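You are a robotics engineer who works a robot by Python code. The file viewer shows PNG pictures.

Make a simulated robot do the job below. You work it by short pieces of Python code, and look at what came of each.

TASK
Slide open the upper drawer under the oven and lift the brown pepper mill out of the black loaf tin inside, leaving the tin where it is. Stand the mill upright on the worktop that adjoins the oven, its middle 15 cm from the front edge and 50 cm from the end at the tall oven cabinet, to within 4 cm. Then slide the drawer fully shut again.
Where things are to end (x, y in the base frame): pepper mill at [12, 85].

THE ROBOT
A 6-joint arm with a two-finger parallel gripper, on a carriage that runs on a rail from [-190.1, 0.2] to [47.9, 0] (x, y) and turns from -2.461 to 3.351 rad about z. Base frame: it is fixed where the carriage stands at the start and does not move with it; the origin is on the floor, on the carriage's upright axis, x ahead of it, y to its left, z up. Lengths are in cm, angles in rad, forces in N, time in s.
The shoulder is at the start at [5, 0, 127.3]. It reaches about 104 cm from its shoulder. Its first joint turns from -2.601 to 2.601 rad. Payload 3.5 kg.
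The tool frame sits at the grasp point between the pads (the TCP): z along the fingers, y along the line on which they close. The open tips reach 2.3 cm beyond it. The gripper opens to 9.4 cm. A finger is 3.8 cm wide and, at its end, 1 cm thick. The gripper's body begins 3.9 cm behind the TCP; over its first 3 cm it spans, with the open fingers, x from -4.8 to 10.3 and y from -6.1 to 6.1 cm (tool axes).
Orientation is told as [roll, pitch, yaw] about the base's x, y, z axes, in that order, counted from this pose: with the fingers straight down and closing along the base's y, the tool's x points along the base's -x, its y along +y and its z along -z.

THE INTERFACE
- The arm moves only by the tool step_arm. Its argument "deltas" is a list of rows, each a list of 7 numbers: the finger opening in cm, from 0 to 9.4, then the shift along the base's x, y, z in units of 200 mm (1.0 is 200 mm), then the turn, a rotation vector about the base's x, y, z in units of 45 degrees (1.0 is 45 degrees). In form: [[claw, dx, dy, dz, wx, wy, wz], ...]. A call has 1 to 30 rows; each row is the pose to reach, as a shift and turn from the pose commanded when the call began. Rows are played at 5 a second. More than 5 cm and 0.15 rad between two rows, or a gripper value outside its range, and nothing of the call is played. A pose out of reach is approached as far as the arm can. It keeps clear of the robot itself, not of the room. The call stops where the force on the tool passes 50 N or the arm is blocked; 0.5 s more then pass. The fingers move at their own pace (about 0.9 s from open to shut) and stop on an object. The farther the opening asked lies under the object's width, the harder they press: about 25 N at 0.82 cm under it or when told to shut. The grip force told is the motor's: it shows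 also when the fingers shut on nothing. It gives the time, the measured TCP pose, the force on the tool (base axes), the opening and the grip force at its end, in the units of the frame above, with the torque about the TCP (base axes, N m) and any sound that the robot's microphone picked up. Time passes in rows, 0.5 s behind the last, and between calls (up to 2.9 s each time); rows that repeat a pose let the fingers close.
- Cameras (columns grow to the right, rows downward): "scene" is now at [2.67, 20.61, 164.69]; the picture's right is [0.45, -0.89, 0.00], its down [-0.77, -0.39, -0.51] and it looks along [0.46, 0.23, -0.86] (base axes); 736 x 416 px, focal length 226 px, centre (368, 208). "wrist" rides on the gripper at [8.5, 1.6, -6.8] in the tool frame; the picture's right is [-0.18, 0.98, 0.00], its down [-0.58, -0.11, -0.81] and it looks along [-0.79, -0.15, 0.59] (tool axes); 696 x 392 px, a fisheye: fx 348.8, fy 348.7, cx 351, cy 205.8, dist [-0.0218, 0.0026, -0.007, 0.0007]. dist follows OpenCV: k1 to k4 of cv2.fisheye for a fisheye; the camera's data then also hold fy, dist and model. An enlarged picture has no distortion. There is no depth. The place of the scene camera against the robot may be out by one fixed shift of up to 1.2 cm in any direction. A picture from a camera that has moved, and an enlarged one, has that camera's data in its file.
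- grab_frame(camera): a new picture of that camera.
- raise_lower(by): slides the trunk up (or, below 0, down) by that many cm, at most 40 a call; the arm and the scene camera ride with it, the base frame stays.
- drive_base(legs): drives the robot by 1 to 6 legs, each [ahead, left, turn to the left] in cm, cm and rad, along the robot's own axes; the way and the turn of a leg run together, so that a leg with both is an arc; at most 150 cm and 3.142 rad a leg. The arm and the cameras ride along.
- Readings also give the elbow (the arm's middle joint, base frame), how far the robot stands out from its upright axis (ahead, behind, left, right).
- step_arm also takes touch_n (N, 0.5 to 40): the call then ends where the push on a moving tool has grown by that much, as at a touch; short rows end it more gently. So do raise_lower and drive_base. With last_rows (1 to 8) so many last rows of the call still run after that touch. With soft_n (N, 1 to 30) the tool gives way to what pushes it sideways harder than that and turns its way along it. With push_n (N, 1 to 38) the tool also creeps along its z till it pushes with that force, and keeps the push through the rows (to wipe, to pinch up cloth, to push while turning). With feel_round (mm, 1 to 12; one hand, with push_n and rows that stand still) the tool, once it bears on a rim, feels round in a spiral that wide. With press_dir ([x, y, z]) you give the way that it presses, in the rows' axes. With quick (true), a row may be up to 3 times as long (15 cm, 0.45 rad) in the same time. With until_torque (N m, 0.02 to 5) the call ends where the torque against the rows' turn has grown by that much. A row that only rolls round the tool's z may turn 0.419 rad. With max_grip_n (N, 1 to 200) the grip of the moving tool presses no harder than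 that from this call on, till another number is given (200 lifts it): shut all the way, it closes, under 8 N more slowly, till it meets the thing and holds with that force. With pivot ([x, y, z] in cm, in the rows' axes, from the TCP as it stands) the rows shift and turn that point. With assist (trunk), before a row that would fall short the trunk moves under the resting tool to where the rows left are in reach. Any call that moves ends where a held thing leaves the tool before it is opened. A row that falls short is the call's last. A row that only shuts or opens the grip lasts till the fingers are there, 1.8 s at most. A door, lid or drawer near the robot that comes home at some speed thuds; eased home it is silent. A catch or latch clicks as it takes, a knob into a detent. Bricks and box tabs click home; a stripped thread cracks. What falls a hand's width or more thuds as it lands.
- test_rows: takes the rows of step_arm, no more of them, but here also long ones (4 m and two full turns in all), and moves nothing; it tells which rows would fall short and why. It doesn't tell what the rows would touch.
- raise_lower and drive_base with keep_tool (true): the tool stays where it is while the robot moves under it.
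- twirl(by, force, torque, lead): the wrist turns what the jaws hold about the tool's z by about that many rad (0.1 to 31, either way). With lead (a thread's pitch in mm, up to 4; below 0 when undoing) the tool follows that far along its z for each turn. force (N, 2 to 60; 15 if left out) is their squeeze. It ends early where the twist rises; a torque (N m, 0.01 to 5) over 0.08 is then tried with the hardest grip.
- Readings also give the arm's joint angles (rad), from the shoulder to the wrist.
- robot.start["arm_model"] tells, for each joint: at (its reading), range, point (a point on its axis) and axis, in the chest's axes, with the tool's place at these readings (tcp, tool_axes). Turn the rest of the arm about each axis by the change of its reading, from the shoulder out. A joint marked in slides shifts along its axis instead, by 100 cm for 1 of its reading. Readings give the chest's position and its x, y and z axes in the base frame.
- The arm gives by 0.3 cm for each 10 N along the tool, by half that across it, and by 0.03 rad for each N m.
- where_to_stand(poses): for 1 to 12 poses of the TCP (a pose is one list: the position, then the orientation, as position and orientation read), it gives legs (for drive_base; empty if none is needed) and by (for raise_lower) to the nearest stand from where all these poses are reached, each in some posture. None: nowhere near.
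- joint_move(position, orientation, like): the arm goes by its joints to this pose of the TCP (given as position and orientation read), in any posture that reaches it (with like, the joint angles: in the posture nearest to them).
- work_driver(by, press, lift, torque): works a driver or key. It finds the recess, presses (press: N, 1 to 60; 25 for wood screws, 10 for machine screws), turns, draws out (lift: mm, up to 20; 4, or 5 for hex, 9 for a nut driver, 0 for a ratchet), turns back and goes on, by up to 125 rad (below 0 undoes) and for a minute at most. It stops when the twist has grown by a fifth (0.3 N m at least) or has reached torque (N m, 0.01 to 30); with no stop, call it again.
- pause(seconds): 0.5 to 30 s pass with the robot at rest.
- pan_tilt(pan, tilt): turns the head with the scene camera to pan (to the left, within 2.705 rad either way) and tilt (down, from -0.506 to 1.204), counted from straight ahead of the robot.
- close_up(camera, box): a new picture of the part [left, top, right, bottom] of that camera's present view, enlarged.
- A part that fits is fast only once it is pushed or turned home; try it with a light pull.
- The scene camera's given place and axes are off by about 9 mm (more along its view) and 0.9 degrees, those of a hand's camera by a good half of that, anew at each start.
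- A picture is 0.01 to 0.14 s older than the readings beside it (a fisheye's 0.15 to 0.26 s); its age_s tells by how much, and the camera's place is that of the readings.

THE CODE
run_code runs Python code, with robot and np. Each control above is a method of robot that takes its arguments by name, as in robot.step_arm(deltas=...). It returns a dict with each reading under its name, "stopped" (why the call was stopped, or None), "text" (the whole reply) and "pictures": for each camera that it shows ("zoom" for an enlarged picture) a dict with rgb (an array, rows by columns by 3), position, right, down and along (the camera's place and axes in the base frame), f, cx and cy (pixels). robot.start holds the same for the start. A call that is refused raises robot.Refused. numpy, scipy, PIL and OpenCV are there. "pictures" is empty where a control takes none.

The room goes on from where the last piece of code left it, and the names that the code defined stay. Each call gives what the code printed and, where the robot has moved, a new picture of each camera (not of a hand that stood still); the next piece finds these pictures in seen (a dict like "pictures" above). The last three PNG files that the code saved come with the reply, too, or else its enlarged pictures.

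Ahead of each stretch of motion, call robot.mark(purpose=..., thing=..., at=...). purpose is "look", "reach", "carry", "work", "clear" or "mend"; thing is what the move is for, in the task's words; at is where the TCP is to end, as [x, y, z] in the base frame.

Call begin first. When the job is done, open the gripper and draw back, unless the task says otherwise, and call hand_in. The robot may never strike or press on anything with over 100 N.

Request:
begin()

```text
The code runs in /workdir/runs/start0.
clock: 0.0
position: [61.82, 10.27, 110.19]
orientation: [-0.001, 0.0, 0.0]
wrist_force: [0.6, 0.1, -0.5]
moment: [-0.03, -0.03, 0.06]
opening: 9.42
finger_force: 0.1
joint angles: [-0.178, 0.0, 0.089, 0.089, 0.0, -1.571, 0.178]
elbow: [52.07, 8.43, 127.39]
trunk travel left (down, up): [-79.8, 17.2]
robot x, y, heading: [-0.03, 0.17, 0.004]
stands out: [68.9, 211.1, 28.1, 21.9]
chest position: [0.03, -0.09, 127.28]
chest axes: [[1.0, 0.0, 0.0], [0.0, 1.0, 0.0], [0.0, 0.0, 1.0]]
head pan, tilt: [0.466, 1.033]
at 0 s; pictures: scene, wrist
```

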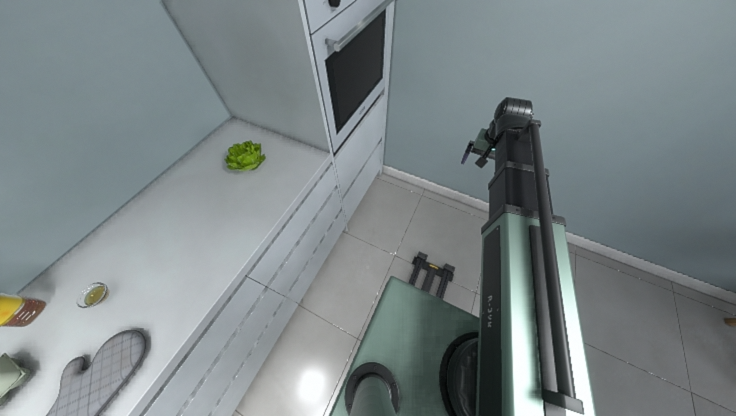

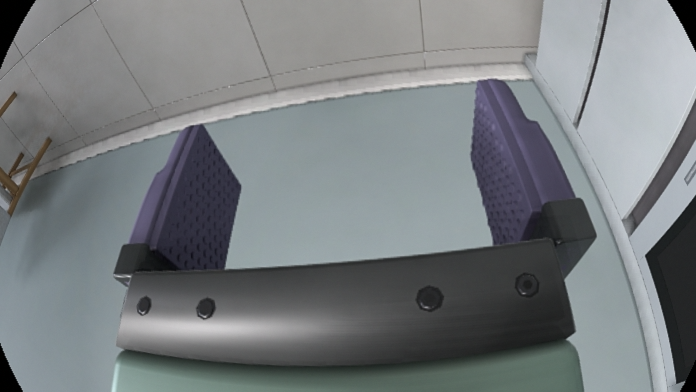

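```python
import json
s=robot.start
for k,v in s.items():
    if k not in('pictures',):
        print(k, v)
for c,p in s['pictures'].items():
    print(c,{k:v for k,v in p.items() if k!='rgb'})
r=robot.close_up(camera='scene',box=[280,60,440,260])
print({k:v for k,v in r['pictures']['zoom'].items() if k!='rgb'})
```

```text
stopped None
text clock: 0.0
position: [61.82, 10.27, 110.19]
orientation: [-0.001, 0.0, 0.0]
wrist_force: [0.6, 0.1, -0.5]
moment: [-0.03, -0.03, 0.06]
opening: 9.42
finger_force: 0.1
joint angles: [-0.178, 0.0, 0.089, 0.089, 0.0, -1.571, 0.178]
elbow: [52.07, 8.43, 127.39]
trunk travel left (down, up): [-79.8, 17.2]
robot x, y, heading: [-0.03, 0.17, 0.004]
stands out: [68.9, 211.1, 28.1, 21.9]
chest position: [0.03, -0.09, 127.28]
chest axes: [[1.0, 0.0, 0.0], [0.0, 1.0, 0.0], [0.0, 0.0, 1.0]]
head pan, tilt: [0.466, 1.033]
clock 0.0
position [61.82, 10.27, 110.19]
orientation [-0.001, 0.0, 0.0]
wrist_force [0.6, 0.1, -0.5]
moment [-0.03, -0.03, 0.06]
opening 9.42
finger_force 0.1
joint angles [-0.178, 0.0, 0.089, 0.089, 0.0, -1.571, 0.178]
elbow [52.07, 8.43, 127.39]
trunk travel left (down, up) [-79.8, 17.2]
robot x, y, heading [-0.03, 0.17, 0.004]
stands out [68.9, 211.1, 28.1, 21.9]
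chest position [0.03, -0.09, 127.28]
chest axes [[1.0, 0.0, 0.0], [0.0, 1.0, 0.0], [0.0, 0.0, 1.0]]
head pan, tilt [0.466, 1.033]
arm_model {'at': [-0.17802, 0.0, 0.08849, 0.08849, 0.0, -1.5708, 0.17802], 'range': [[-2.56563, 2.56563], [0.0, 0.0], [0.0, 0.24435], [0.0, 0.24435], [-2.86234, 2.86234], [-2.00713, 2.00713], [-3.00197, 3.00197]], 'point': [[5.0, 0.0, -11.0], [5.0, 0.0, 0.0], [41.27, 6.53, 0.0], [51.96, 8.45, 0.0], [51.96, 8.45, 0.0], [61.8, 10.22, 0.0], [61.8, 10.22, -6.5]], 'axis': [[0.0, 0.0, -1.0], [0.0, 0.0, 0.0], [0.9842, 0.1771, 0.0], [0.9842, 0.1771, 0.0], [0.9842, 0.1771, 0.0], [0.1771, -0.9842, 0.0], [0.0, 0.0, -1.0]], 'slides': [False, False, True, True, False, False, False], 'tcp': [61.8, 10.22, -17.2], 'tool_axes': [[-1.0, -0.0001, 0.0], [0.0, 1.0, 0.0], [0.0, 0.0, -1.0]]}
scene {'position': array([  2.67,  20.61, 164.69]), 'right': array([ 0.4494, -0.8934,  0.    ]), 'down': array([-0.7674, -0.386 , -0.512 ]), 'along': array([ 0.4574,  0.2301, -0.859 ]), 'f': 226.3, 'cx': 368.0, 'cy': 208.0, 'age_s': 0.027}
wrist {'position': array([ 53.4 ,  11.85, 116.95]), 'right': array([ 0.1851,  0.9827, -0.0011]), 'down': array([ 0.5814, -0.1086,  0.8063]), 'along': array([ 0.7923, -0.1499, -0.5914]), 'f': 348.8, 'cx': 351.0, 'cy': 205.8, 'fy': 348.7, 'dist': array([-0.0218,  0.0026, -0.007 ,  0.0007]), 'model': 'fisheye', 'age_s': 0.209}
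{'position': array([  2.67,  20.61, 164.69]), 'right': array([ 0.4494, -0.8934,  0.    ]), 'down': array([-0.7674, -0.386 , -0.512 ]), 'along': array([ 0.4574,  0.2301, -0.859 ]), 'f': 470.6, 'cx': 384.6, 'cy': 307.8, 'age_s': 0.027}
at 0 s; pictures: 002_zoom.png
```

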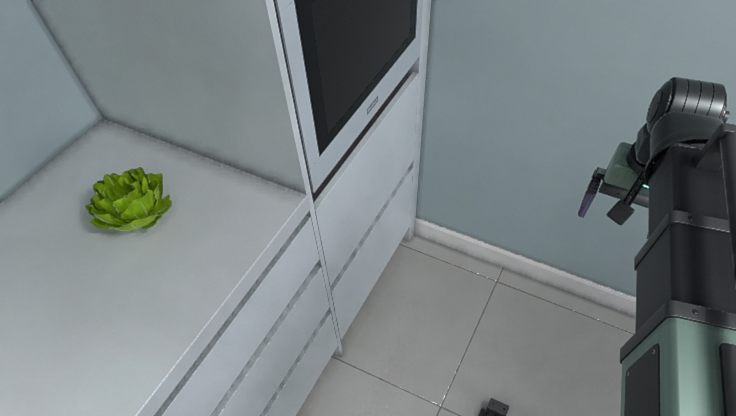

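```python
import cv2
from PIL import Image, ImageDraw
def ray(p,u,v):
    if p.get('model')=='fisheye':
        K=np.array([[p['f'],0,p['cx']],[0,p['fy'],p['cy']],[0,0,1.]])
        x,y=cv2.fisheye.undistortPoints(np.array([[[u,v]]],float),K,np.array(p['dist'],float))[0,0]
    else:
        x=(u-p['cx'])/p['f'];y=(v-p['cy'])/p['f']
    d=x*np.array(p['right'])+y*np.array(p['down'])+np.array(p['along'])
    return np.array(p['position'],float),d/np.linalg.norm(d)
def hit(p,u,v,ax,val):
    o,d=ray(p,u,v);t=(val-o[ax])/d[ax];return (o+t*d).round(1)
def proj(p,X):
    X=np.array(X,float)-p['position'];x=X@p['right'];y=X@p['down'];z=X@p['along']
    if p.get('model')=='fisheye':
        r=np.hypot(x,y);th=np.arctan2(r,z);k=p['dist'];td=th*(1+k[0]*th**2+k[1]*th**4+k[2]*th**6+k[3]*th**8)
        return np.array([p['cx']+p['f']*td*x/r,p['cy']+p['fy']*td*y/r])
    return np.array([p['cx']+p['f']*x/z,p['cy']+p['f']*y/z])
def save(p,name,s=1):
    im=Image.fromarray(p['rgb'].astype('uint8'))
    if s!=1: im=im.resize((int(im.width*s),int(im.height*s)),Image.LANCZOS)
    im.save(name)
S0=s['pictures']['scene']
za=robot.close_up(camera='scene',box=[300,120,400,190])['pictures']['zoom']
zb=robot.close_up(camera='scene',box=[320,70,420,140])['pictures']['zoom']
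zc=robot.close_up(camera='scene',box=[310,160,420,240])['pictures']['zoom']
for z in(za,zb,zc):print(z['f'],z['cx'],z['cy'],z['rgb'].shape)
print(hit(S0,332,154,1,70),hit(S0,346,231,2,0),hit(S0,381,175,2,0))
```

```text
1344.6 475.0 523.0 (416, 736, 3)
1344.6 356.1 820.1 (416, 736, 3)
1176.5 383.6 249.6 (416, 736, 3)
[63.2 70.  86.3] [63.4 70.8  0. ] [127.6  70.    0. ]
at 0 s; pictures: 003_zoom.png, 004_zoom.png, 005_zoom.png
```

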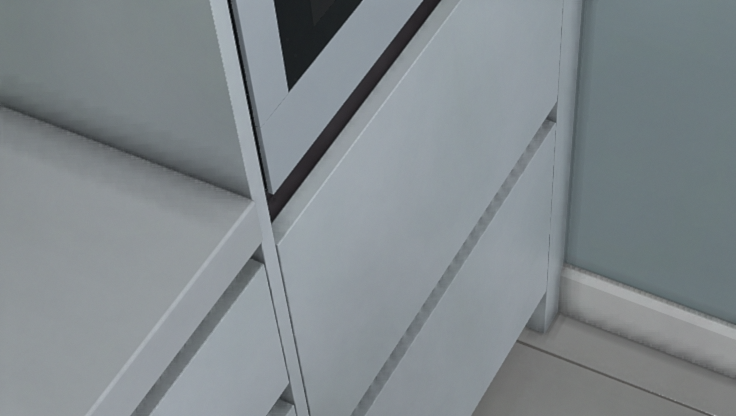

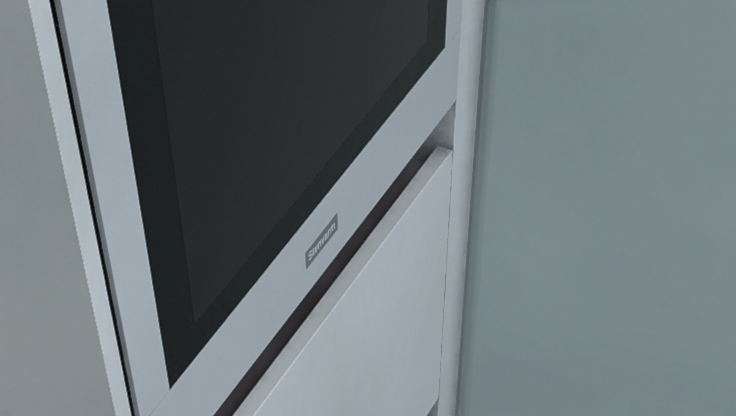

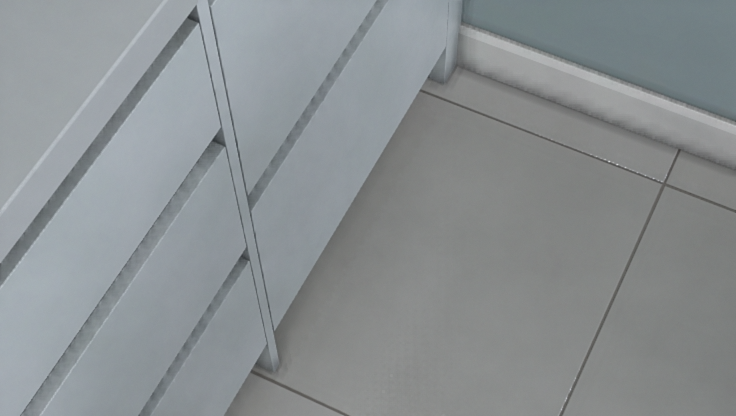

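```python
for Y in (69,70,71,72):
    print('Y',Y)
    print(' drawer TL',hit(za,277,246,1,Y),'TR',hit(zb,452,150,1,Y))
    print(' oven BL',hit(za,272,194,1,Y),'oven BR',hit(zb,456,101,1,Y))
    print(' drawer BR',hit(za,557,103,1,Y),'lower TR',hit(za,556,122,1,Y))
    print(' worktop corner',hit(za,252,200,1,Y))
    print(' foot L',hit(zc,276,372,1,Y),'foot R',hit(zc,445,82,1,Y))
zd=robot.close_up(camera='scene',box=[320,138,360,168])['pictures']['zoom']
ze=robot.close_up(camera='scene',box=[360,80,400,110])['pictures']['zoom']
```

```text
Y 69
 drawer TL [62.9 69.  82. ] TR [120.3  69.   83.2]
 oven BL [63.5 69.  87.4] oven BR [120.5  69.   88.2]
 drawer BR [121.   69.   50.5] lower TR [121.1  69.   47.4]
 worktop corner [60.9 69.  89.1]
 foot L [62.6 69.   2.2] foot R [122.4  69.    5.2]
Y 70
 drawer TL [64.2 70.  80.3] TR [122.7  70.   81.6]
 oven BL [64.7 70.  85.8] oven BR [122.9  70.   86.6]
 drawer BR [123.5  70.   48.1] lower TR [123.6  70.   45. ]
 worktop corner [62.1 70.  87.5]
 foot L [63.8 70.  -1.2] foot R [124.9  70.    1.9]
Y 71
 drawer TL [65.4 71.  78.6] TR [125.1  71.   79.9]
 oven BL [66.  71.  84.2] oven BR [125.4  71.   85. ]
 drawer BR [125.9  71.   45.8] lower TR [126.   71.   42.6]
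 worktop corner [63.4 71.  85.9]
 foot L [65.1 71.  -4.5] foot R [127.4  71.   -1.4]
Y 72
 drawer TL [66.7 72.  76.9] TR [127.6  72.   78.2]
 oven BL [67.2 72.  82.6] oven BR [127.8  72.   83.4]
 drawer BR [128.4  72.   43.4] lower TR [128.5  72.   40.1]
 worktop corner [64.6 72.  84.4]
 foot L [66.3 72.  -7.9] foot R [129.9  72.   -4.7]
at 0 s; pictures: 006_zoom.png, 007_zoom.png
```

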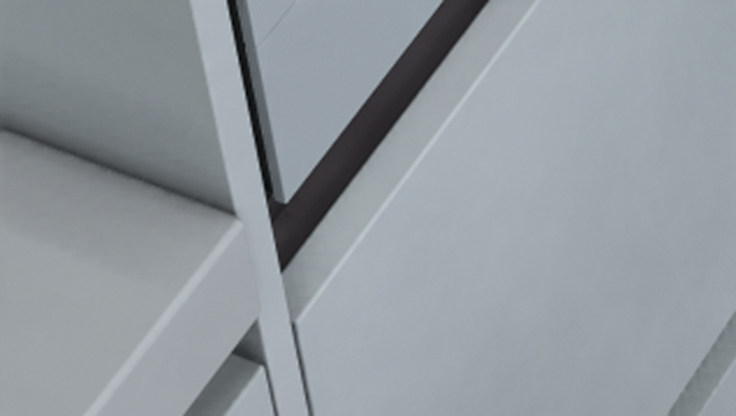

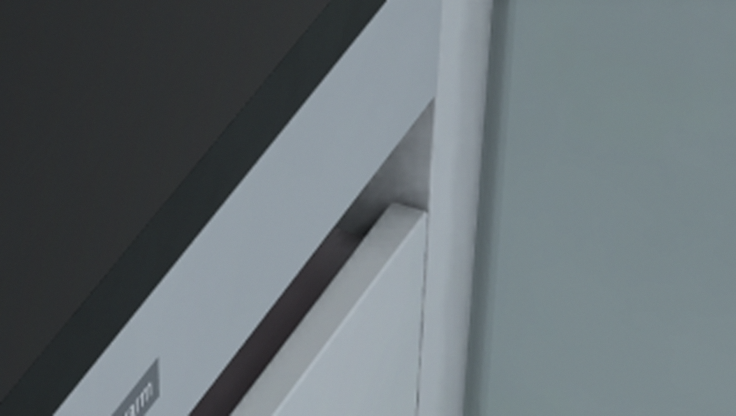

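```python
from scipy.spatial.transform import Rotation as Rot
R0=np.diag([-1.,1,-1])
def Rm(o): return Rot.from_euler('xyz',o).as_matrix()@R0
def ori(R): return Rot.from_matrix(R@R0.T).as_euler('xyz')
def frame(z,x):
    z=np.array(z,float);z/=np.linalg.norm(z);x=np.array(x,float);x-=z*(x@z);x/=np.linalg.norm(x)
    return np.column_stack([x,np.cross(z,x),z])
a=np.radians(37)
Rh=frame([0,np.cos(a),-np.sin(a)],[-1,0,0]);print(Rh,ori(Rh))
print(robot.test_rows(deltas=[[9.4,0,0,-0.2,0,0,0],[9.4,0,0,-0.5,0,0,0],[9.4,0,0,-1.5,0,0,0]])['text'])
ps=[[93,60,82,*ori(Rh)],[93,70,78,*ori(Rh)],[93,28,78,*ori(Rh)]]
print(robot.where_to_stand(poses=[list(map(float,p)) for p in ps])['text'])
print(robot.where_to_stand(poses=[[12,85,100,0,0,0]])['text'])
for Z in (116,110,20):print(hit(S0,393,277,2,Z),hit(S0,372,388,2,Z),hit(S0,478,318,2,Z))
print(hit(S0,434,262,2,3))
```

```text
[[-1.          0.          0.        ]
 [ 0.          0.60181502  0.79863551]
 [ 0.          0.79863551 -0.60181502]] [0.9250245 0.        0.       ]
would fall short: row 1, 2, 3 (row 1: the arm can't take that pose from this posture; short by 4.0 cm and 0.0 rad; the last pose is in reach with the trunk moved by -30.0 cm; with assist the robot looks for a place from which the rows are in reach)
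legs: None
by: None
legs: [[0.0, 0.0, 1.047]]
by: -10.0
[ 15.8  21.3 116. ] [ -2.9  17.  116. ] [ 16.    3.4 116. ]
[ 17.4  21.3 110. ] [ -3.6  16.6 110. ] [ 17.6   1.3 110. ]
[41.6 22.6 20. ] [-13.9  10.   20. ] [ 42.2 -30.6  20. ]
[69.5  0.4  3. ]
at 0 s; pictures: scene, wrist
```

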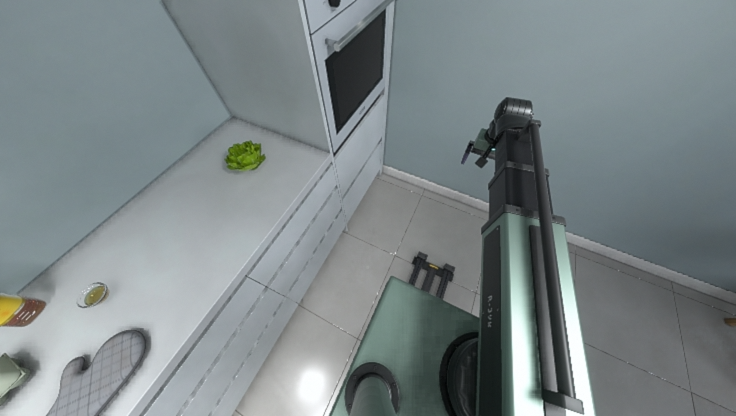

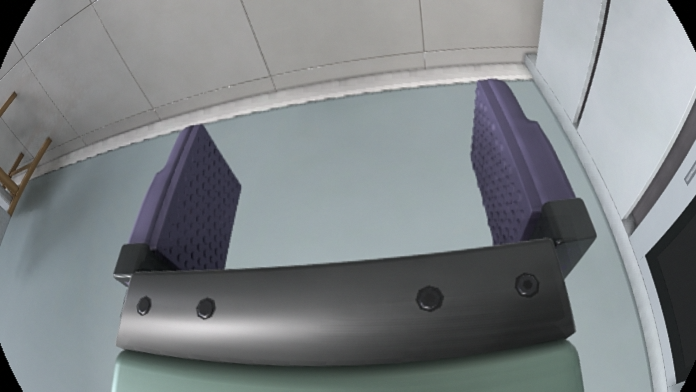

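```python
def show(r):
    print({k:r[k] for k in ('stopped','position','orientation','wrist_force','moment','opening','finger_force','joint angles','robot x, y, heading','chest position') if k in r})
    extra=[l for l in r['text'].split('\n') if l.split(':')[0] not in s]
    if extra: print(extra)
robot.mark(purpose='reach',thing='upper drawer under the oven',at=[92,68.5,77.5])
r=robot.drive_base(legs=[[35,0,0]]);show(r)
S1=r['pictures'].get('scene')
r=robot.raise_lower(by=-39);show(r)
print(r['text'])
```

```text
{'stopped': None, 'position': [96.61, 10.07, 110.21], 'orientation': [-0.001, 0.0, -0.002], 'wrist_force': [-0.7, -0.4, -0.3], 'moment': [0.01, 0.0, 0.02], 'opening': 9.42, 'finger_force': 0.0, 'joint angles': [-0.178, 0.0, 0.089, 0.089, 0.0, -1.571, 0.178], 'robot x, y, heading': [34.58, -0.02, -0.002], 'chest position': [34.81, 0.05, 127.37]}
{'stopped': None, 'position': [96.62, 10.23, 71.06], 'orientation': [-0.001, 0.0, -0.002], 'wrist_force': [-0.5, -0.3, -0.3], 'moment': [-0.01, 0.02, -0.03], 'opening': 9.42, 'finger_force': 0.0, 'joint angles': [-0.178, 0.0, 0.089, 0.089, 0.0, -1.571, 0.178], 'robot x, y, heading': [35.15, -0.03, 0.001], 'chest position': [34.72, -0.0, 88.43]}
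clock: 7.2
position: [96.62, 10.23, 71.06]
orientation: [-0.001, 0.0, -0.002]
wrist_force: [-0.5, -0.3, -0.3]
moment: [-0.01, 0.02, -0.03]
opening: 9.42
finger_force: 0.0
joint angles: [-0.178, 0.0, 0.089, 0.089, 0.0, -1.571, 0.178]
elbow: [86.85, 8.27, 88.59]
trunk travel left (down, up): [-40.8, 56.2]
robot x, y, heading: [35.15, -0.03, 0.001]
stands out: [66.6, 245.9, 28.1, 21.9]
chest position: [34.72, -0.0, 88.43]
chest axes: [[1.0, -0.0016, 0.0], [0.0016, 1.0, 0.0], [0.0, 0.0, 1.0]]
head pan, tilt: [0.466, 1.033]
at 7 s; pictures: scene, wrist
```

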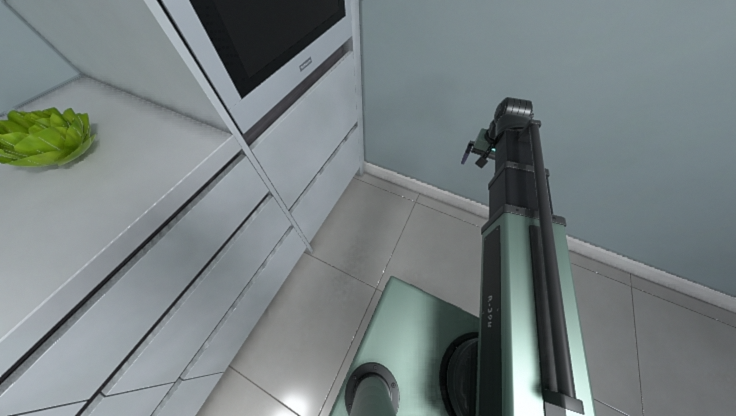

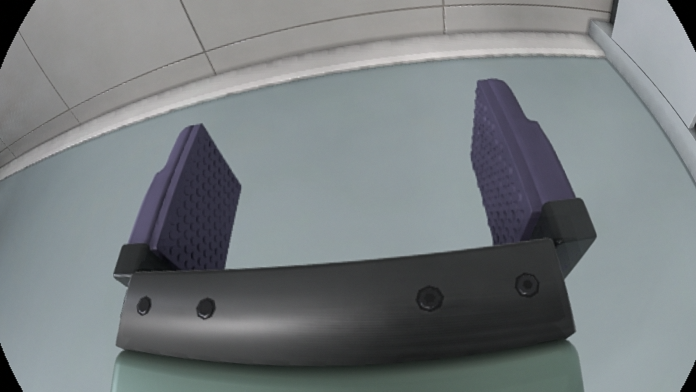

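```python
S2=seen['scene'];print({k:v for k,v in S2.items() if k!='rgb'})
zf=robot.close_up(camera='scene',box=[215,115,295,165])['pictures']['zoom']
zg=robot.close_up(camera='scene',box=[305,25,385,75])['pictures']['zoom']
zh=robot.close_up(camera='scene',box=[440,115,540,175])['pictures']['zoom']
```

```text
{'position': array([ 37.53,  20.58, 125.71]), 'right': array([ 0.4479, -0.8941,  0.    ]), 'down': array([-0.768 , -0.3848, -0.5121]), 'along': array([ 0.4578,  0.2294, -0.8589]), 'f': 226.3, 'cx': 368.0, 'cy': 208.0, 'age_s': 0.024}
at 7 s; pictures: 015_zoom.png, 016_zoom.png, 017_zoom.png
```

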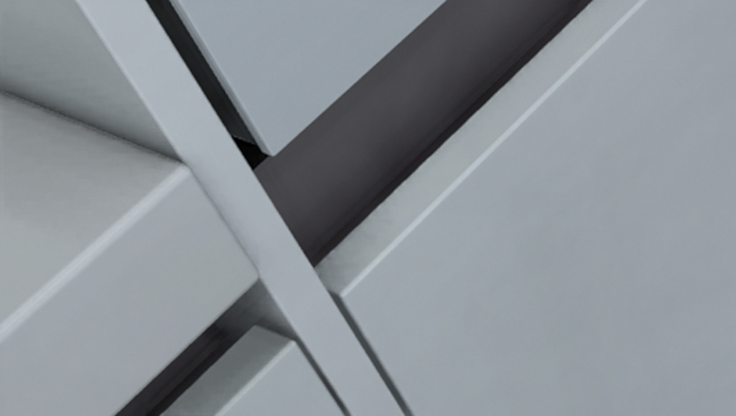

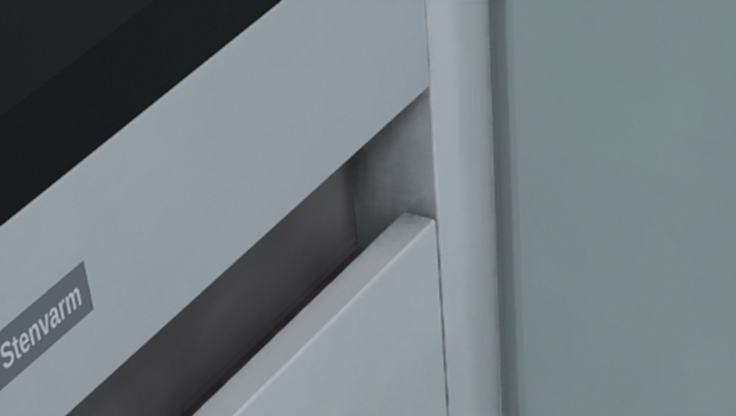

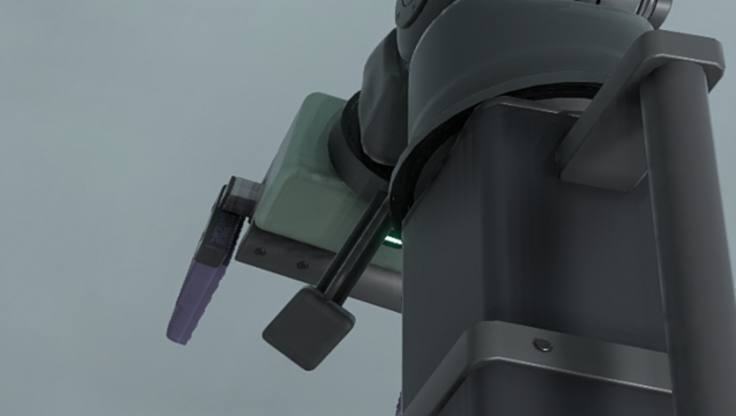

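```python
def tri(*obs):
    A=np.zeros((3,3));b=np.zeros(3);rs=[]
    for p,u,v in obs:
        o,d=ray(p,u,v);M=np.eye(3)-np.outer(d,d);A+=M;b+=M@o;rs.append((o,M))
    X=np.linalg.solve(A,b)
    return X.round(2),[round(float(np.linalg.norm(M@(X-o))),2) for o,M in rs]
print('TL',tri((zd,298,322),(zf,343,295)))
print('ovenBL',tri((zd,285,203),(zf,273,155)))
print('worktop corner',tri((zd,240,219),(zf,188,166)))
print('TR',tri((ze,427,212),(zg,435,220)))
print('TR inner',tri((ze,394,203),(zg,406,212)))
print('oven BR',tri((ze,434,98),(zg,429,88)))
print('chan',tri((ze,340,228),(zg,357,245)))
for Y in (70,70.5,71):
    tr=hit(zg,435,220,1,Y);print(Y,hit(zf,343,295,1,Y),hit(zf,273,155,1,Y),tr,hit(zg,429,88,1,Y),'inner',hit(zg,406,212,0,tr[0]),'chan',hit(zg,357,245,0,tr[0]+.2),hit(zg,349,162,0,tr[0]+.2))
P=np.array(r['position']);R=Rm(r['orientation'])
for t in ([0,5.2,2.3],[0.9,5.2,2.3],[-.9,5.2,2.3],[8.5,1.6,-6.8],[0,-5.2,2.3]):print(t,proj(zh,P+R@np.array(t)))
W=seen['wrist']
for t in ([0,4.7,2.3],[0.9,4.7,2.3],[-.9,4.7,2.3],[0.9,5.7,2.3],[0.9,-4.7,2.3],[1.9,4.7,-3.9],[1.9,6.1,-3.9],[-1.9,4.7,0]):print(t,proj(W,P+R@np.array(t)))
save(W,'w.png',2)
```

```text
TL (array([64.27, 69.97, 80.08]), [0.2, 0.2])
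ovenBL (array([64.66, 69.92, 85.65]), [0.19, 0.19])
worktop corner (array([62.11, 69.9 , 87.24]), [0.19, 0.19])
TR (array([124.81,  70.9 ,  79.95]), [0.15, 0.15])
TR inner (array([124.7 ,  72.46,  80.01]), [0.12, 0.12])
oven BR (array([124.38,  70.69,  85.55]), [0.07, 0.07])
chan (array([123.88,  74.78,  78.51]), [0.25, 0.25])
70 [64.2 70.  79.9] [64.6 70.  85.4] [123.   70.   80.8] [123.1  70.   86.1] inner [123.   71.6  80.8] chan [123.2  74.6  78.7] [123.2  74.6  82.2]
70.5 [64.4 70.5 79.4] [64.9 70.5 85. ] [123.9  70.5  80.3] [124.   70.5  85.7] inner [123.9  72.1  80.3] chan [124.1  75.1  78.2] [124.1  75.2  81.8]
71 [64.7 71.  79. ] [65.1 71.  84.6] [124.7  71.   79.9] [124.8  71.   85.3] inner [124.7  72.6  79.9] chan [124.9  75.6  77.7] [124.9  75.7  81.4]
[0, 5.2, 2.3] [173.92089395 346.13752948]
[0.9, 5.2, 2.3] [168.99239976 359.04754383]
[-0.9, 5.2, 2.3] [178.79543936 333.36883199]
[8.5, 1.6, -6.8] [289.64520746 367.82002955]
[0, -5.2, 2.3] [396.87295344 423.17225274]
[0, 4.7, 2.3] [483.35931546 124.93884032]
[0.9, 4.7, 2.3] [485.28871302 105.61613534]
[-0.9, 4.7, 2.3] [481.36003084 142.59440634]
[0.9, 5.7, 2.3] [511.6173231 103.8545534]
[0.9, -4.7, 2.3] [228.17755263 141.68600796]
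[1.9, 4.7, -3.9] [556.5053027  250.83684612]
[1.9, 6.1, -3.9] [606.26496808 241.76337661]
[-1.9, 4.7, 0] [493.11890997 206.78989625]
at 7 s; pictures: w.png
```

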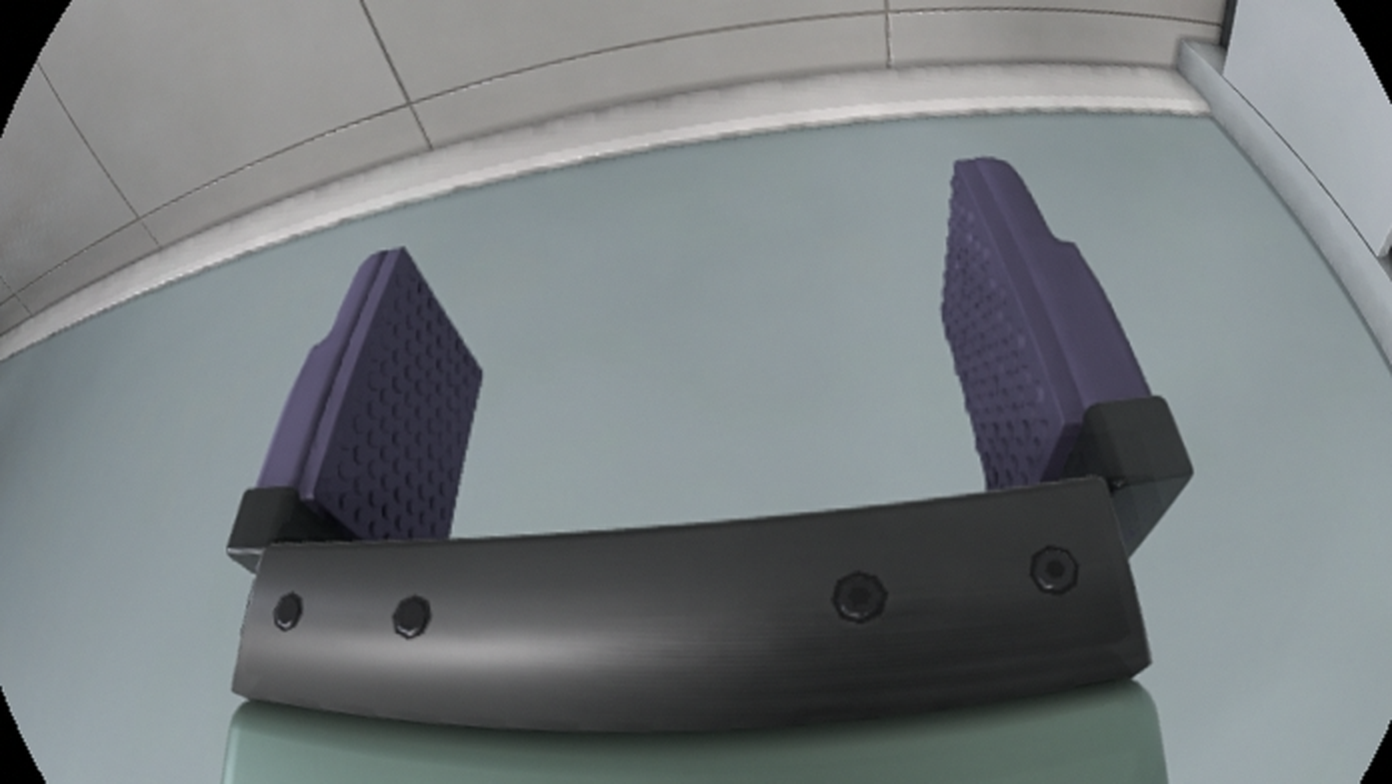

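```python
from scipy.spatial.transform import Slerp
L=17.2
def state(r): return np.array(r['position'],float),Rm(r['orientation'])
def rows_from(P0,R0_,poses,claws):
    out=[]
    for (P,R),c in zip(poses,claws):
        w=Rot.from_matrix(R@R0_.T).as_rotvec()
        out.append([float(c),*map(float,(P-P0)/20),*map(float,w/(np.pi/4))])
    return out
def ease(n): 
    t=np.arange(1,n+1)/n; return 0.5*(t+ (3*t**2-2*t**3))
def wpath(P0,Ra,Wxy,Rb,n,e=None):
    W0=P0-L*Ra[:,2];W1=np.array([Wxy[0],Wxy[1],W0[2]])
    sl=Slerp([0,1],Rot.from_matrix([Ra,Rb]));out=[]
    for t in (ease(n) if e is None else e):
        R=sl(min(t,1.0)).as_matrix();out.append((W0+(W1-W0)*t+L*R[:,2],R))
    return out
def Rhook(deg):
    a=np.radians(deg);return frame([0,np.cos(a),-np.sin(a)],[-1,0,0])
def tip(P,R): return P+R@np.array([0,4.7,2.3])
P,R=state(r)
ps=wpath(P,R,(93,45.5),Rhook(34),17)
rows=rows_from(P,R,ps,[9.4]*len(ps))
print(ps[-1][0],tip(*ps[-1]))
t=robot.test_rows(deltas=rows)['text'];print(t)
if 'would fall short' not in t or 'no row' in t or 'none' in t.lower():
    r=robot.step_arm(deltas=rows);show(r)
    print(tip(*state(r)))
```

```text
[93.         59.75944625 78.64187346] [93.         64.29443931 81.25220637]
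every row is in reach
{'stopped': None, 'position': [93.04, 59.67, 78.76], 'orientation': [0.979, -0.002, -0.002], 'wrist_force': [0.2, -0.7, -0.4], 'moment': [0.02, 0.02, 0.0], 'opening': 9.42, 'finger_force': 0.0, 'joint angles': [-0.709, 0.0, 0.15, 0.15, 0.843, -1.0, 0.447], 'robot x, y, heading': [35.15, -0.03, 0.001], 'chest position': [34.72, -0.0, 88.44]}
["joints allow a turn about the tool's z of: [2.443, -3.316]"]
[93.04382623 64.20077125 81.37765109]
at 11 s; pictures: scene, wrist
```

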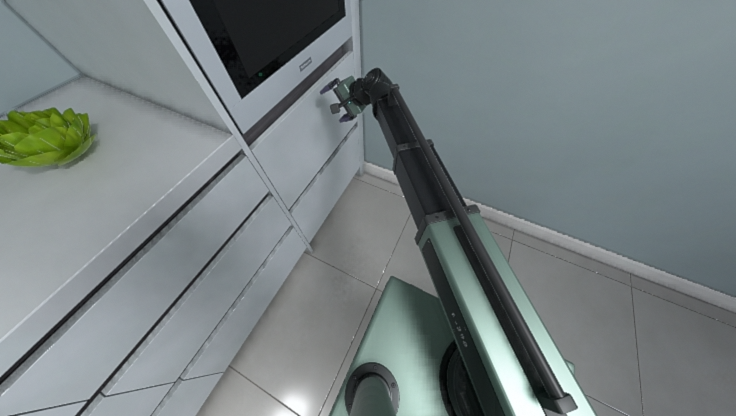

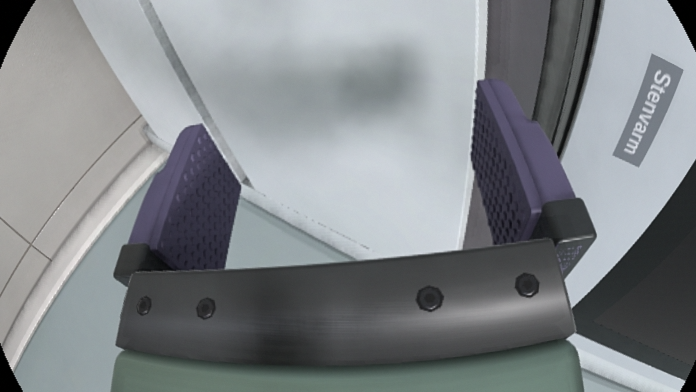

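```python
W1=seen['wrist'];S3=seen['scene']
def overlay(p,lines,name,sc=2):
    im=Image.fromarray(p['rgb'].astype('uint8'));im=im.resize((im.width*sc,im.height*sc),Image.LANCZOS);d=ImageDraw.Draw(im)
    for (A,B,col) in lines:
        for t in np.linspace(0,1,40):
            q=(proj(p,np.array(A)*(1-t)+np.array(B)*t)+.5)*sc
            d.ellipse([q[0]-1.5,q[1]-1.5,q[0]+1.5,q[1]+1.5],fill=col)
    im.save(name)
ln=lambda y,z,c:([70,y,z],[124,y,z],c)
overlay(W1,[ln(70.2,80,'red'),ln(72,80,'yellow'),ln(70.2,85.5,'lime'),ln(74.7,85.5,'cyan')],'w.png')
zi=robot.close_up(camera='scene',box=[285,45,385,125])['pictures']['zoom']
P,R=state(r)
overlay(zi,[(P+R@np.array([-1.9,4.7,2.3]),P+R@np.array([1.9,4.7,2.3]),'red'),(P+R@np.array([-1.9,-4.7,2.3]),P+R@np.array([1.9,-4.7,2.3]),'red')],'z.png')
print(W1['position'])
```

```text
[84.56 55.   83.92]
at 11 s; pictures: w.png, z.png
```

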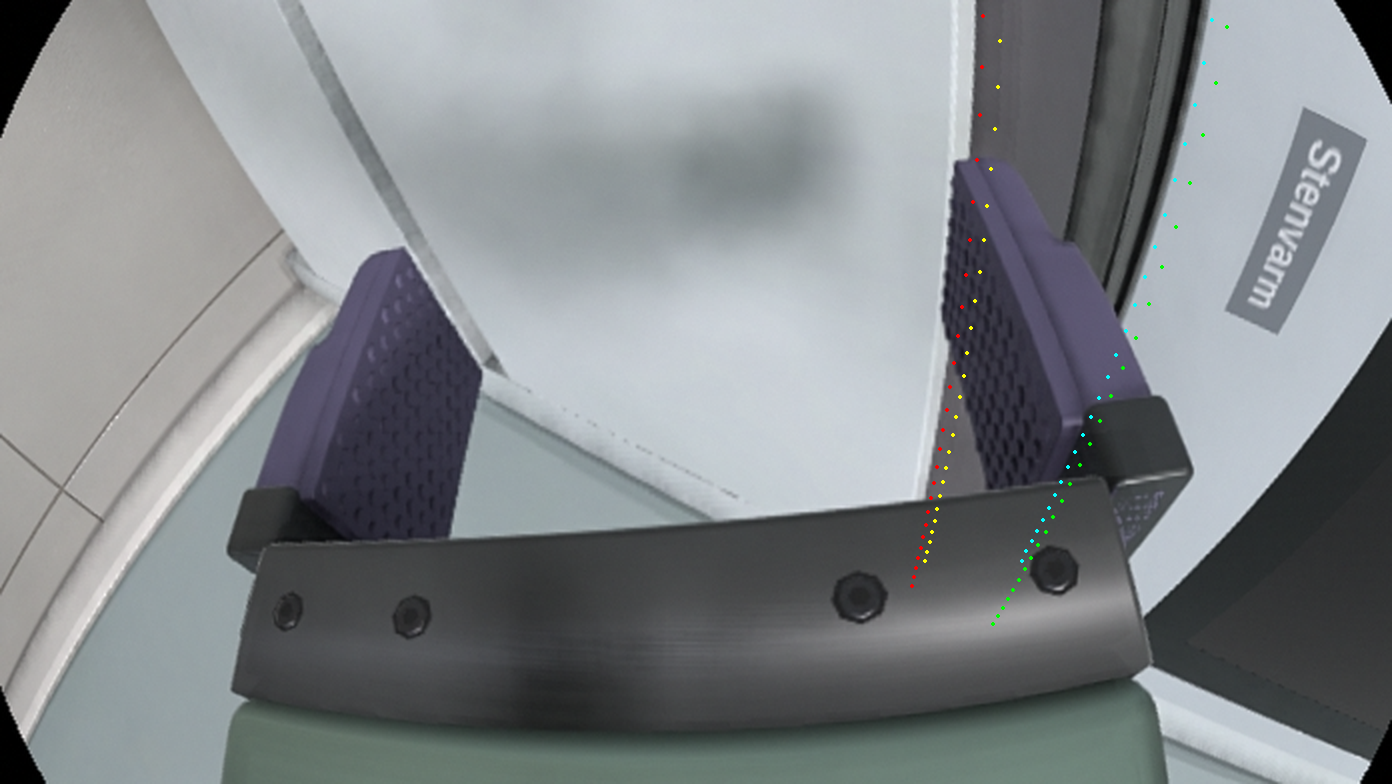

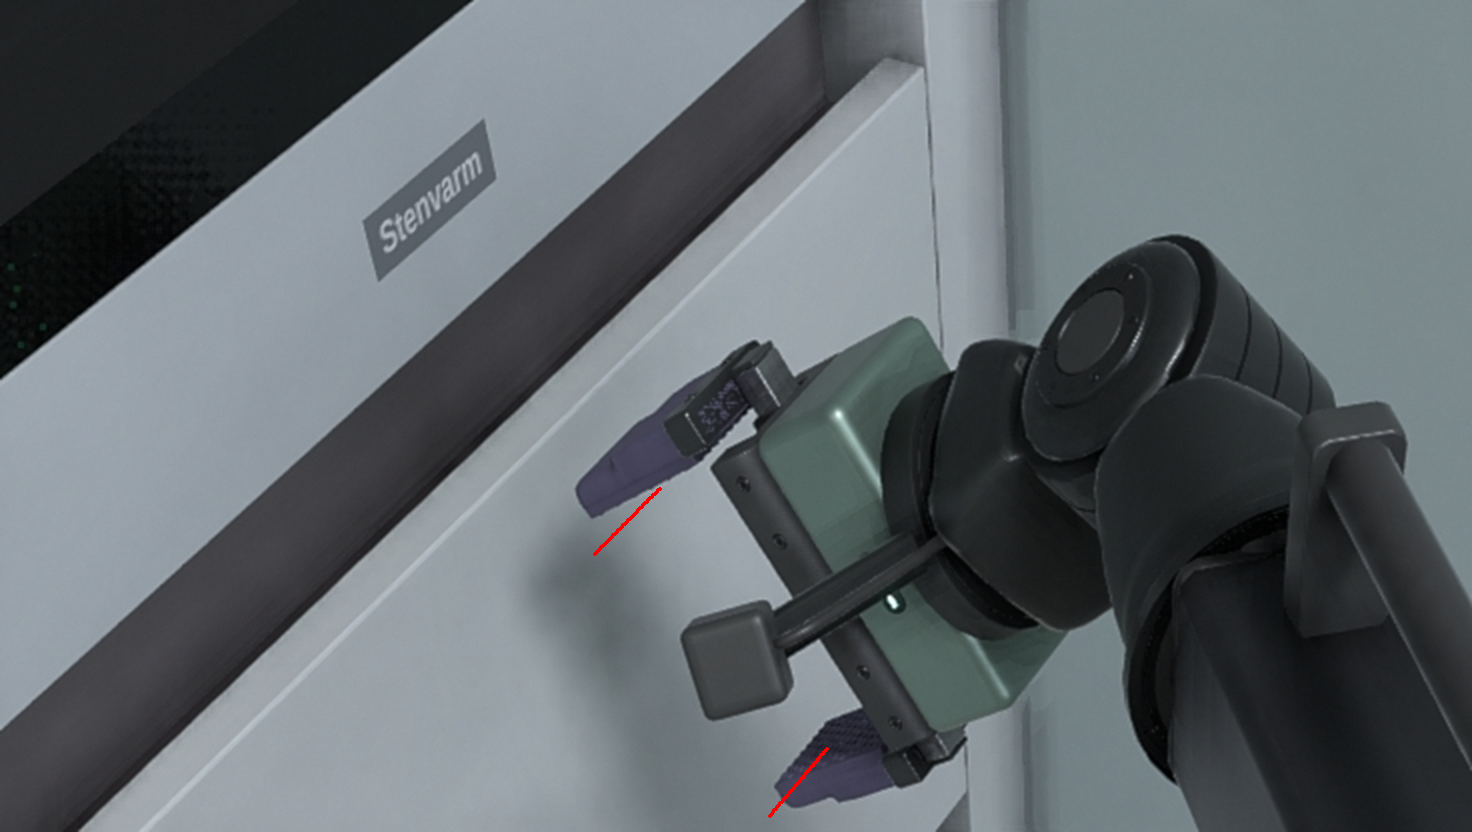

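```python
zj=robot.close_up(camera='wrist',box=[440,20,696,200])['pictures']['zoom']
zk=robot.close_up(camera='wrist',box=[120,100,320,220])['pictures']['zoom']
zl=robot.close_up(camera='scene',box=[305,70,375,130])['pictures']['zoom']
for z in (zj,zk,zl):print({k:v for k,v in z.items() if k!='rgb'})
save(zj,'a.png',2);save(zk,'b.png',2);save(zl,'c.png',2)
```

```text
{'position': array([84.56, 55.  , 83.92]), 'right': array([0.1849, 0.5495, 0.8148]), 'down': array([ 0.5791, -0.7308,  0.3614]), 'along': array([ 0.794 ,  0.405 , -0.4533]), 'f': 327.1, 'cx': -5.7, 'cy': 701.4, 'age_s': 0.22}
{'position': array([84.56, 55.  , 83.92]), 'right': array([0.1849, 0.5495, 0.8148]), 'down': array([ 0.5791, -0.7308,  0.3614]), 'along': array([ 0.794 ,  0.405 , -0.4533]), 'f': 945.3, 'cx': 780.3, 'cy': 503.7, 'age_s': 0.22}
{'position': array([ 37.53,  20.58, 125.72]), 'right': array([ 0.4479, -0.8941,  0.    ]), 'down': array([-0.768 , -0.3847, -0.5121]), 'along': array([ 0.4578,  0.2293, -0.8589]), 'f': 1568.7, 'cx': 562.1, 'cy': 956.8, 'age_s': 0.038}
at 11 s; pictures: a.png, b.png, c.png
```

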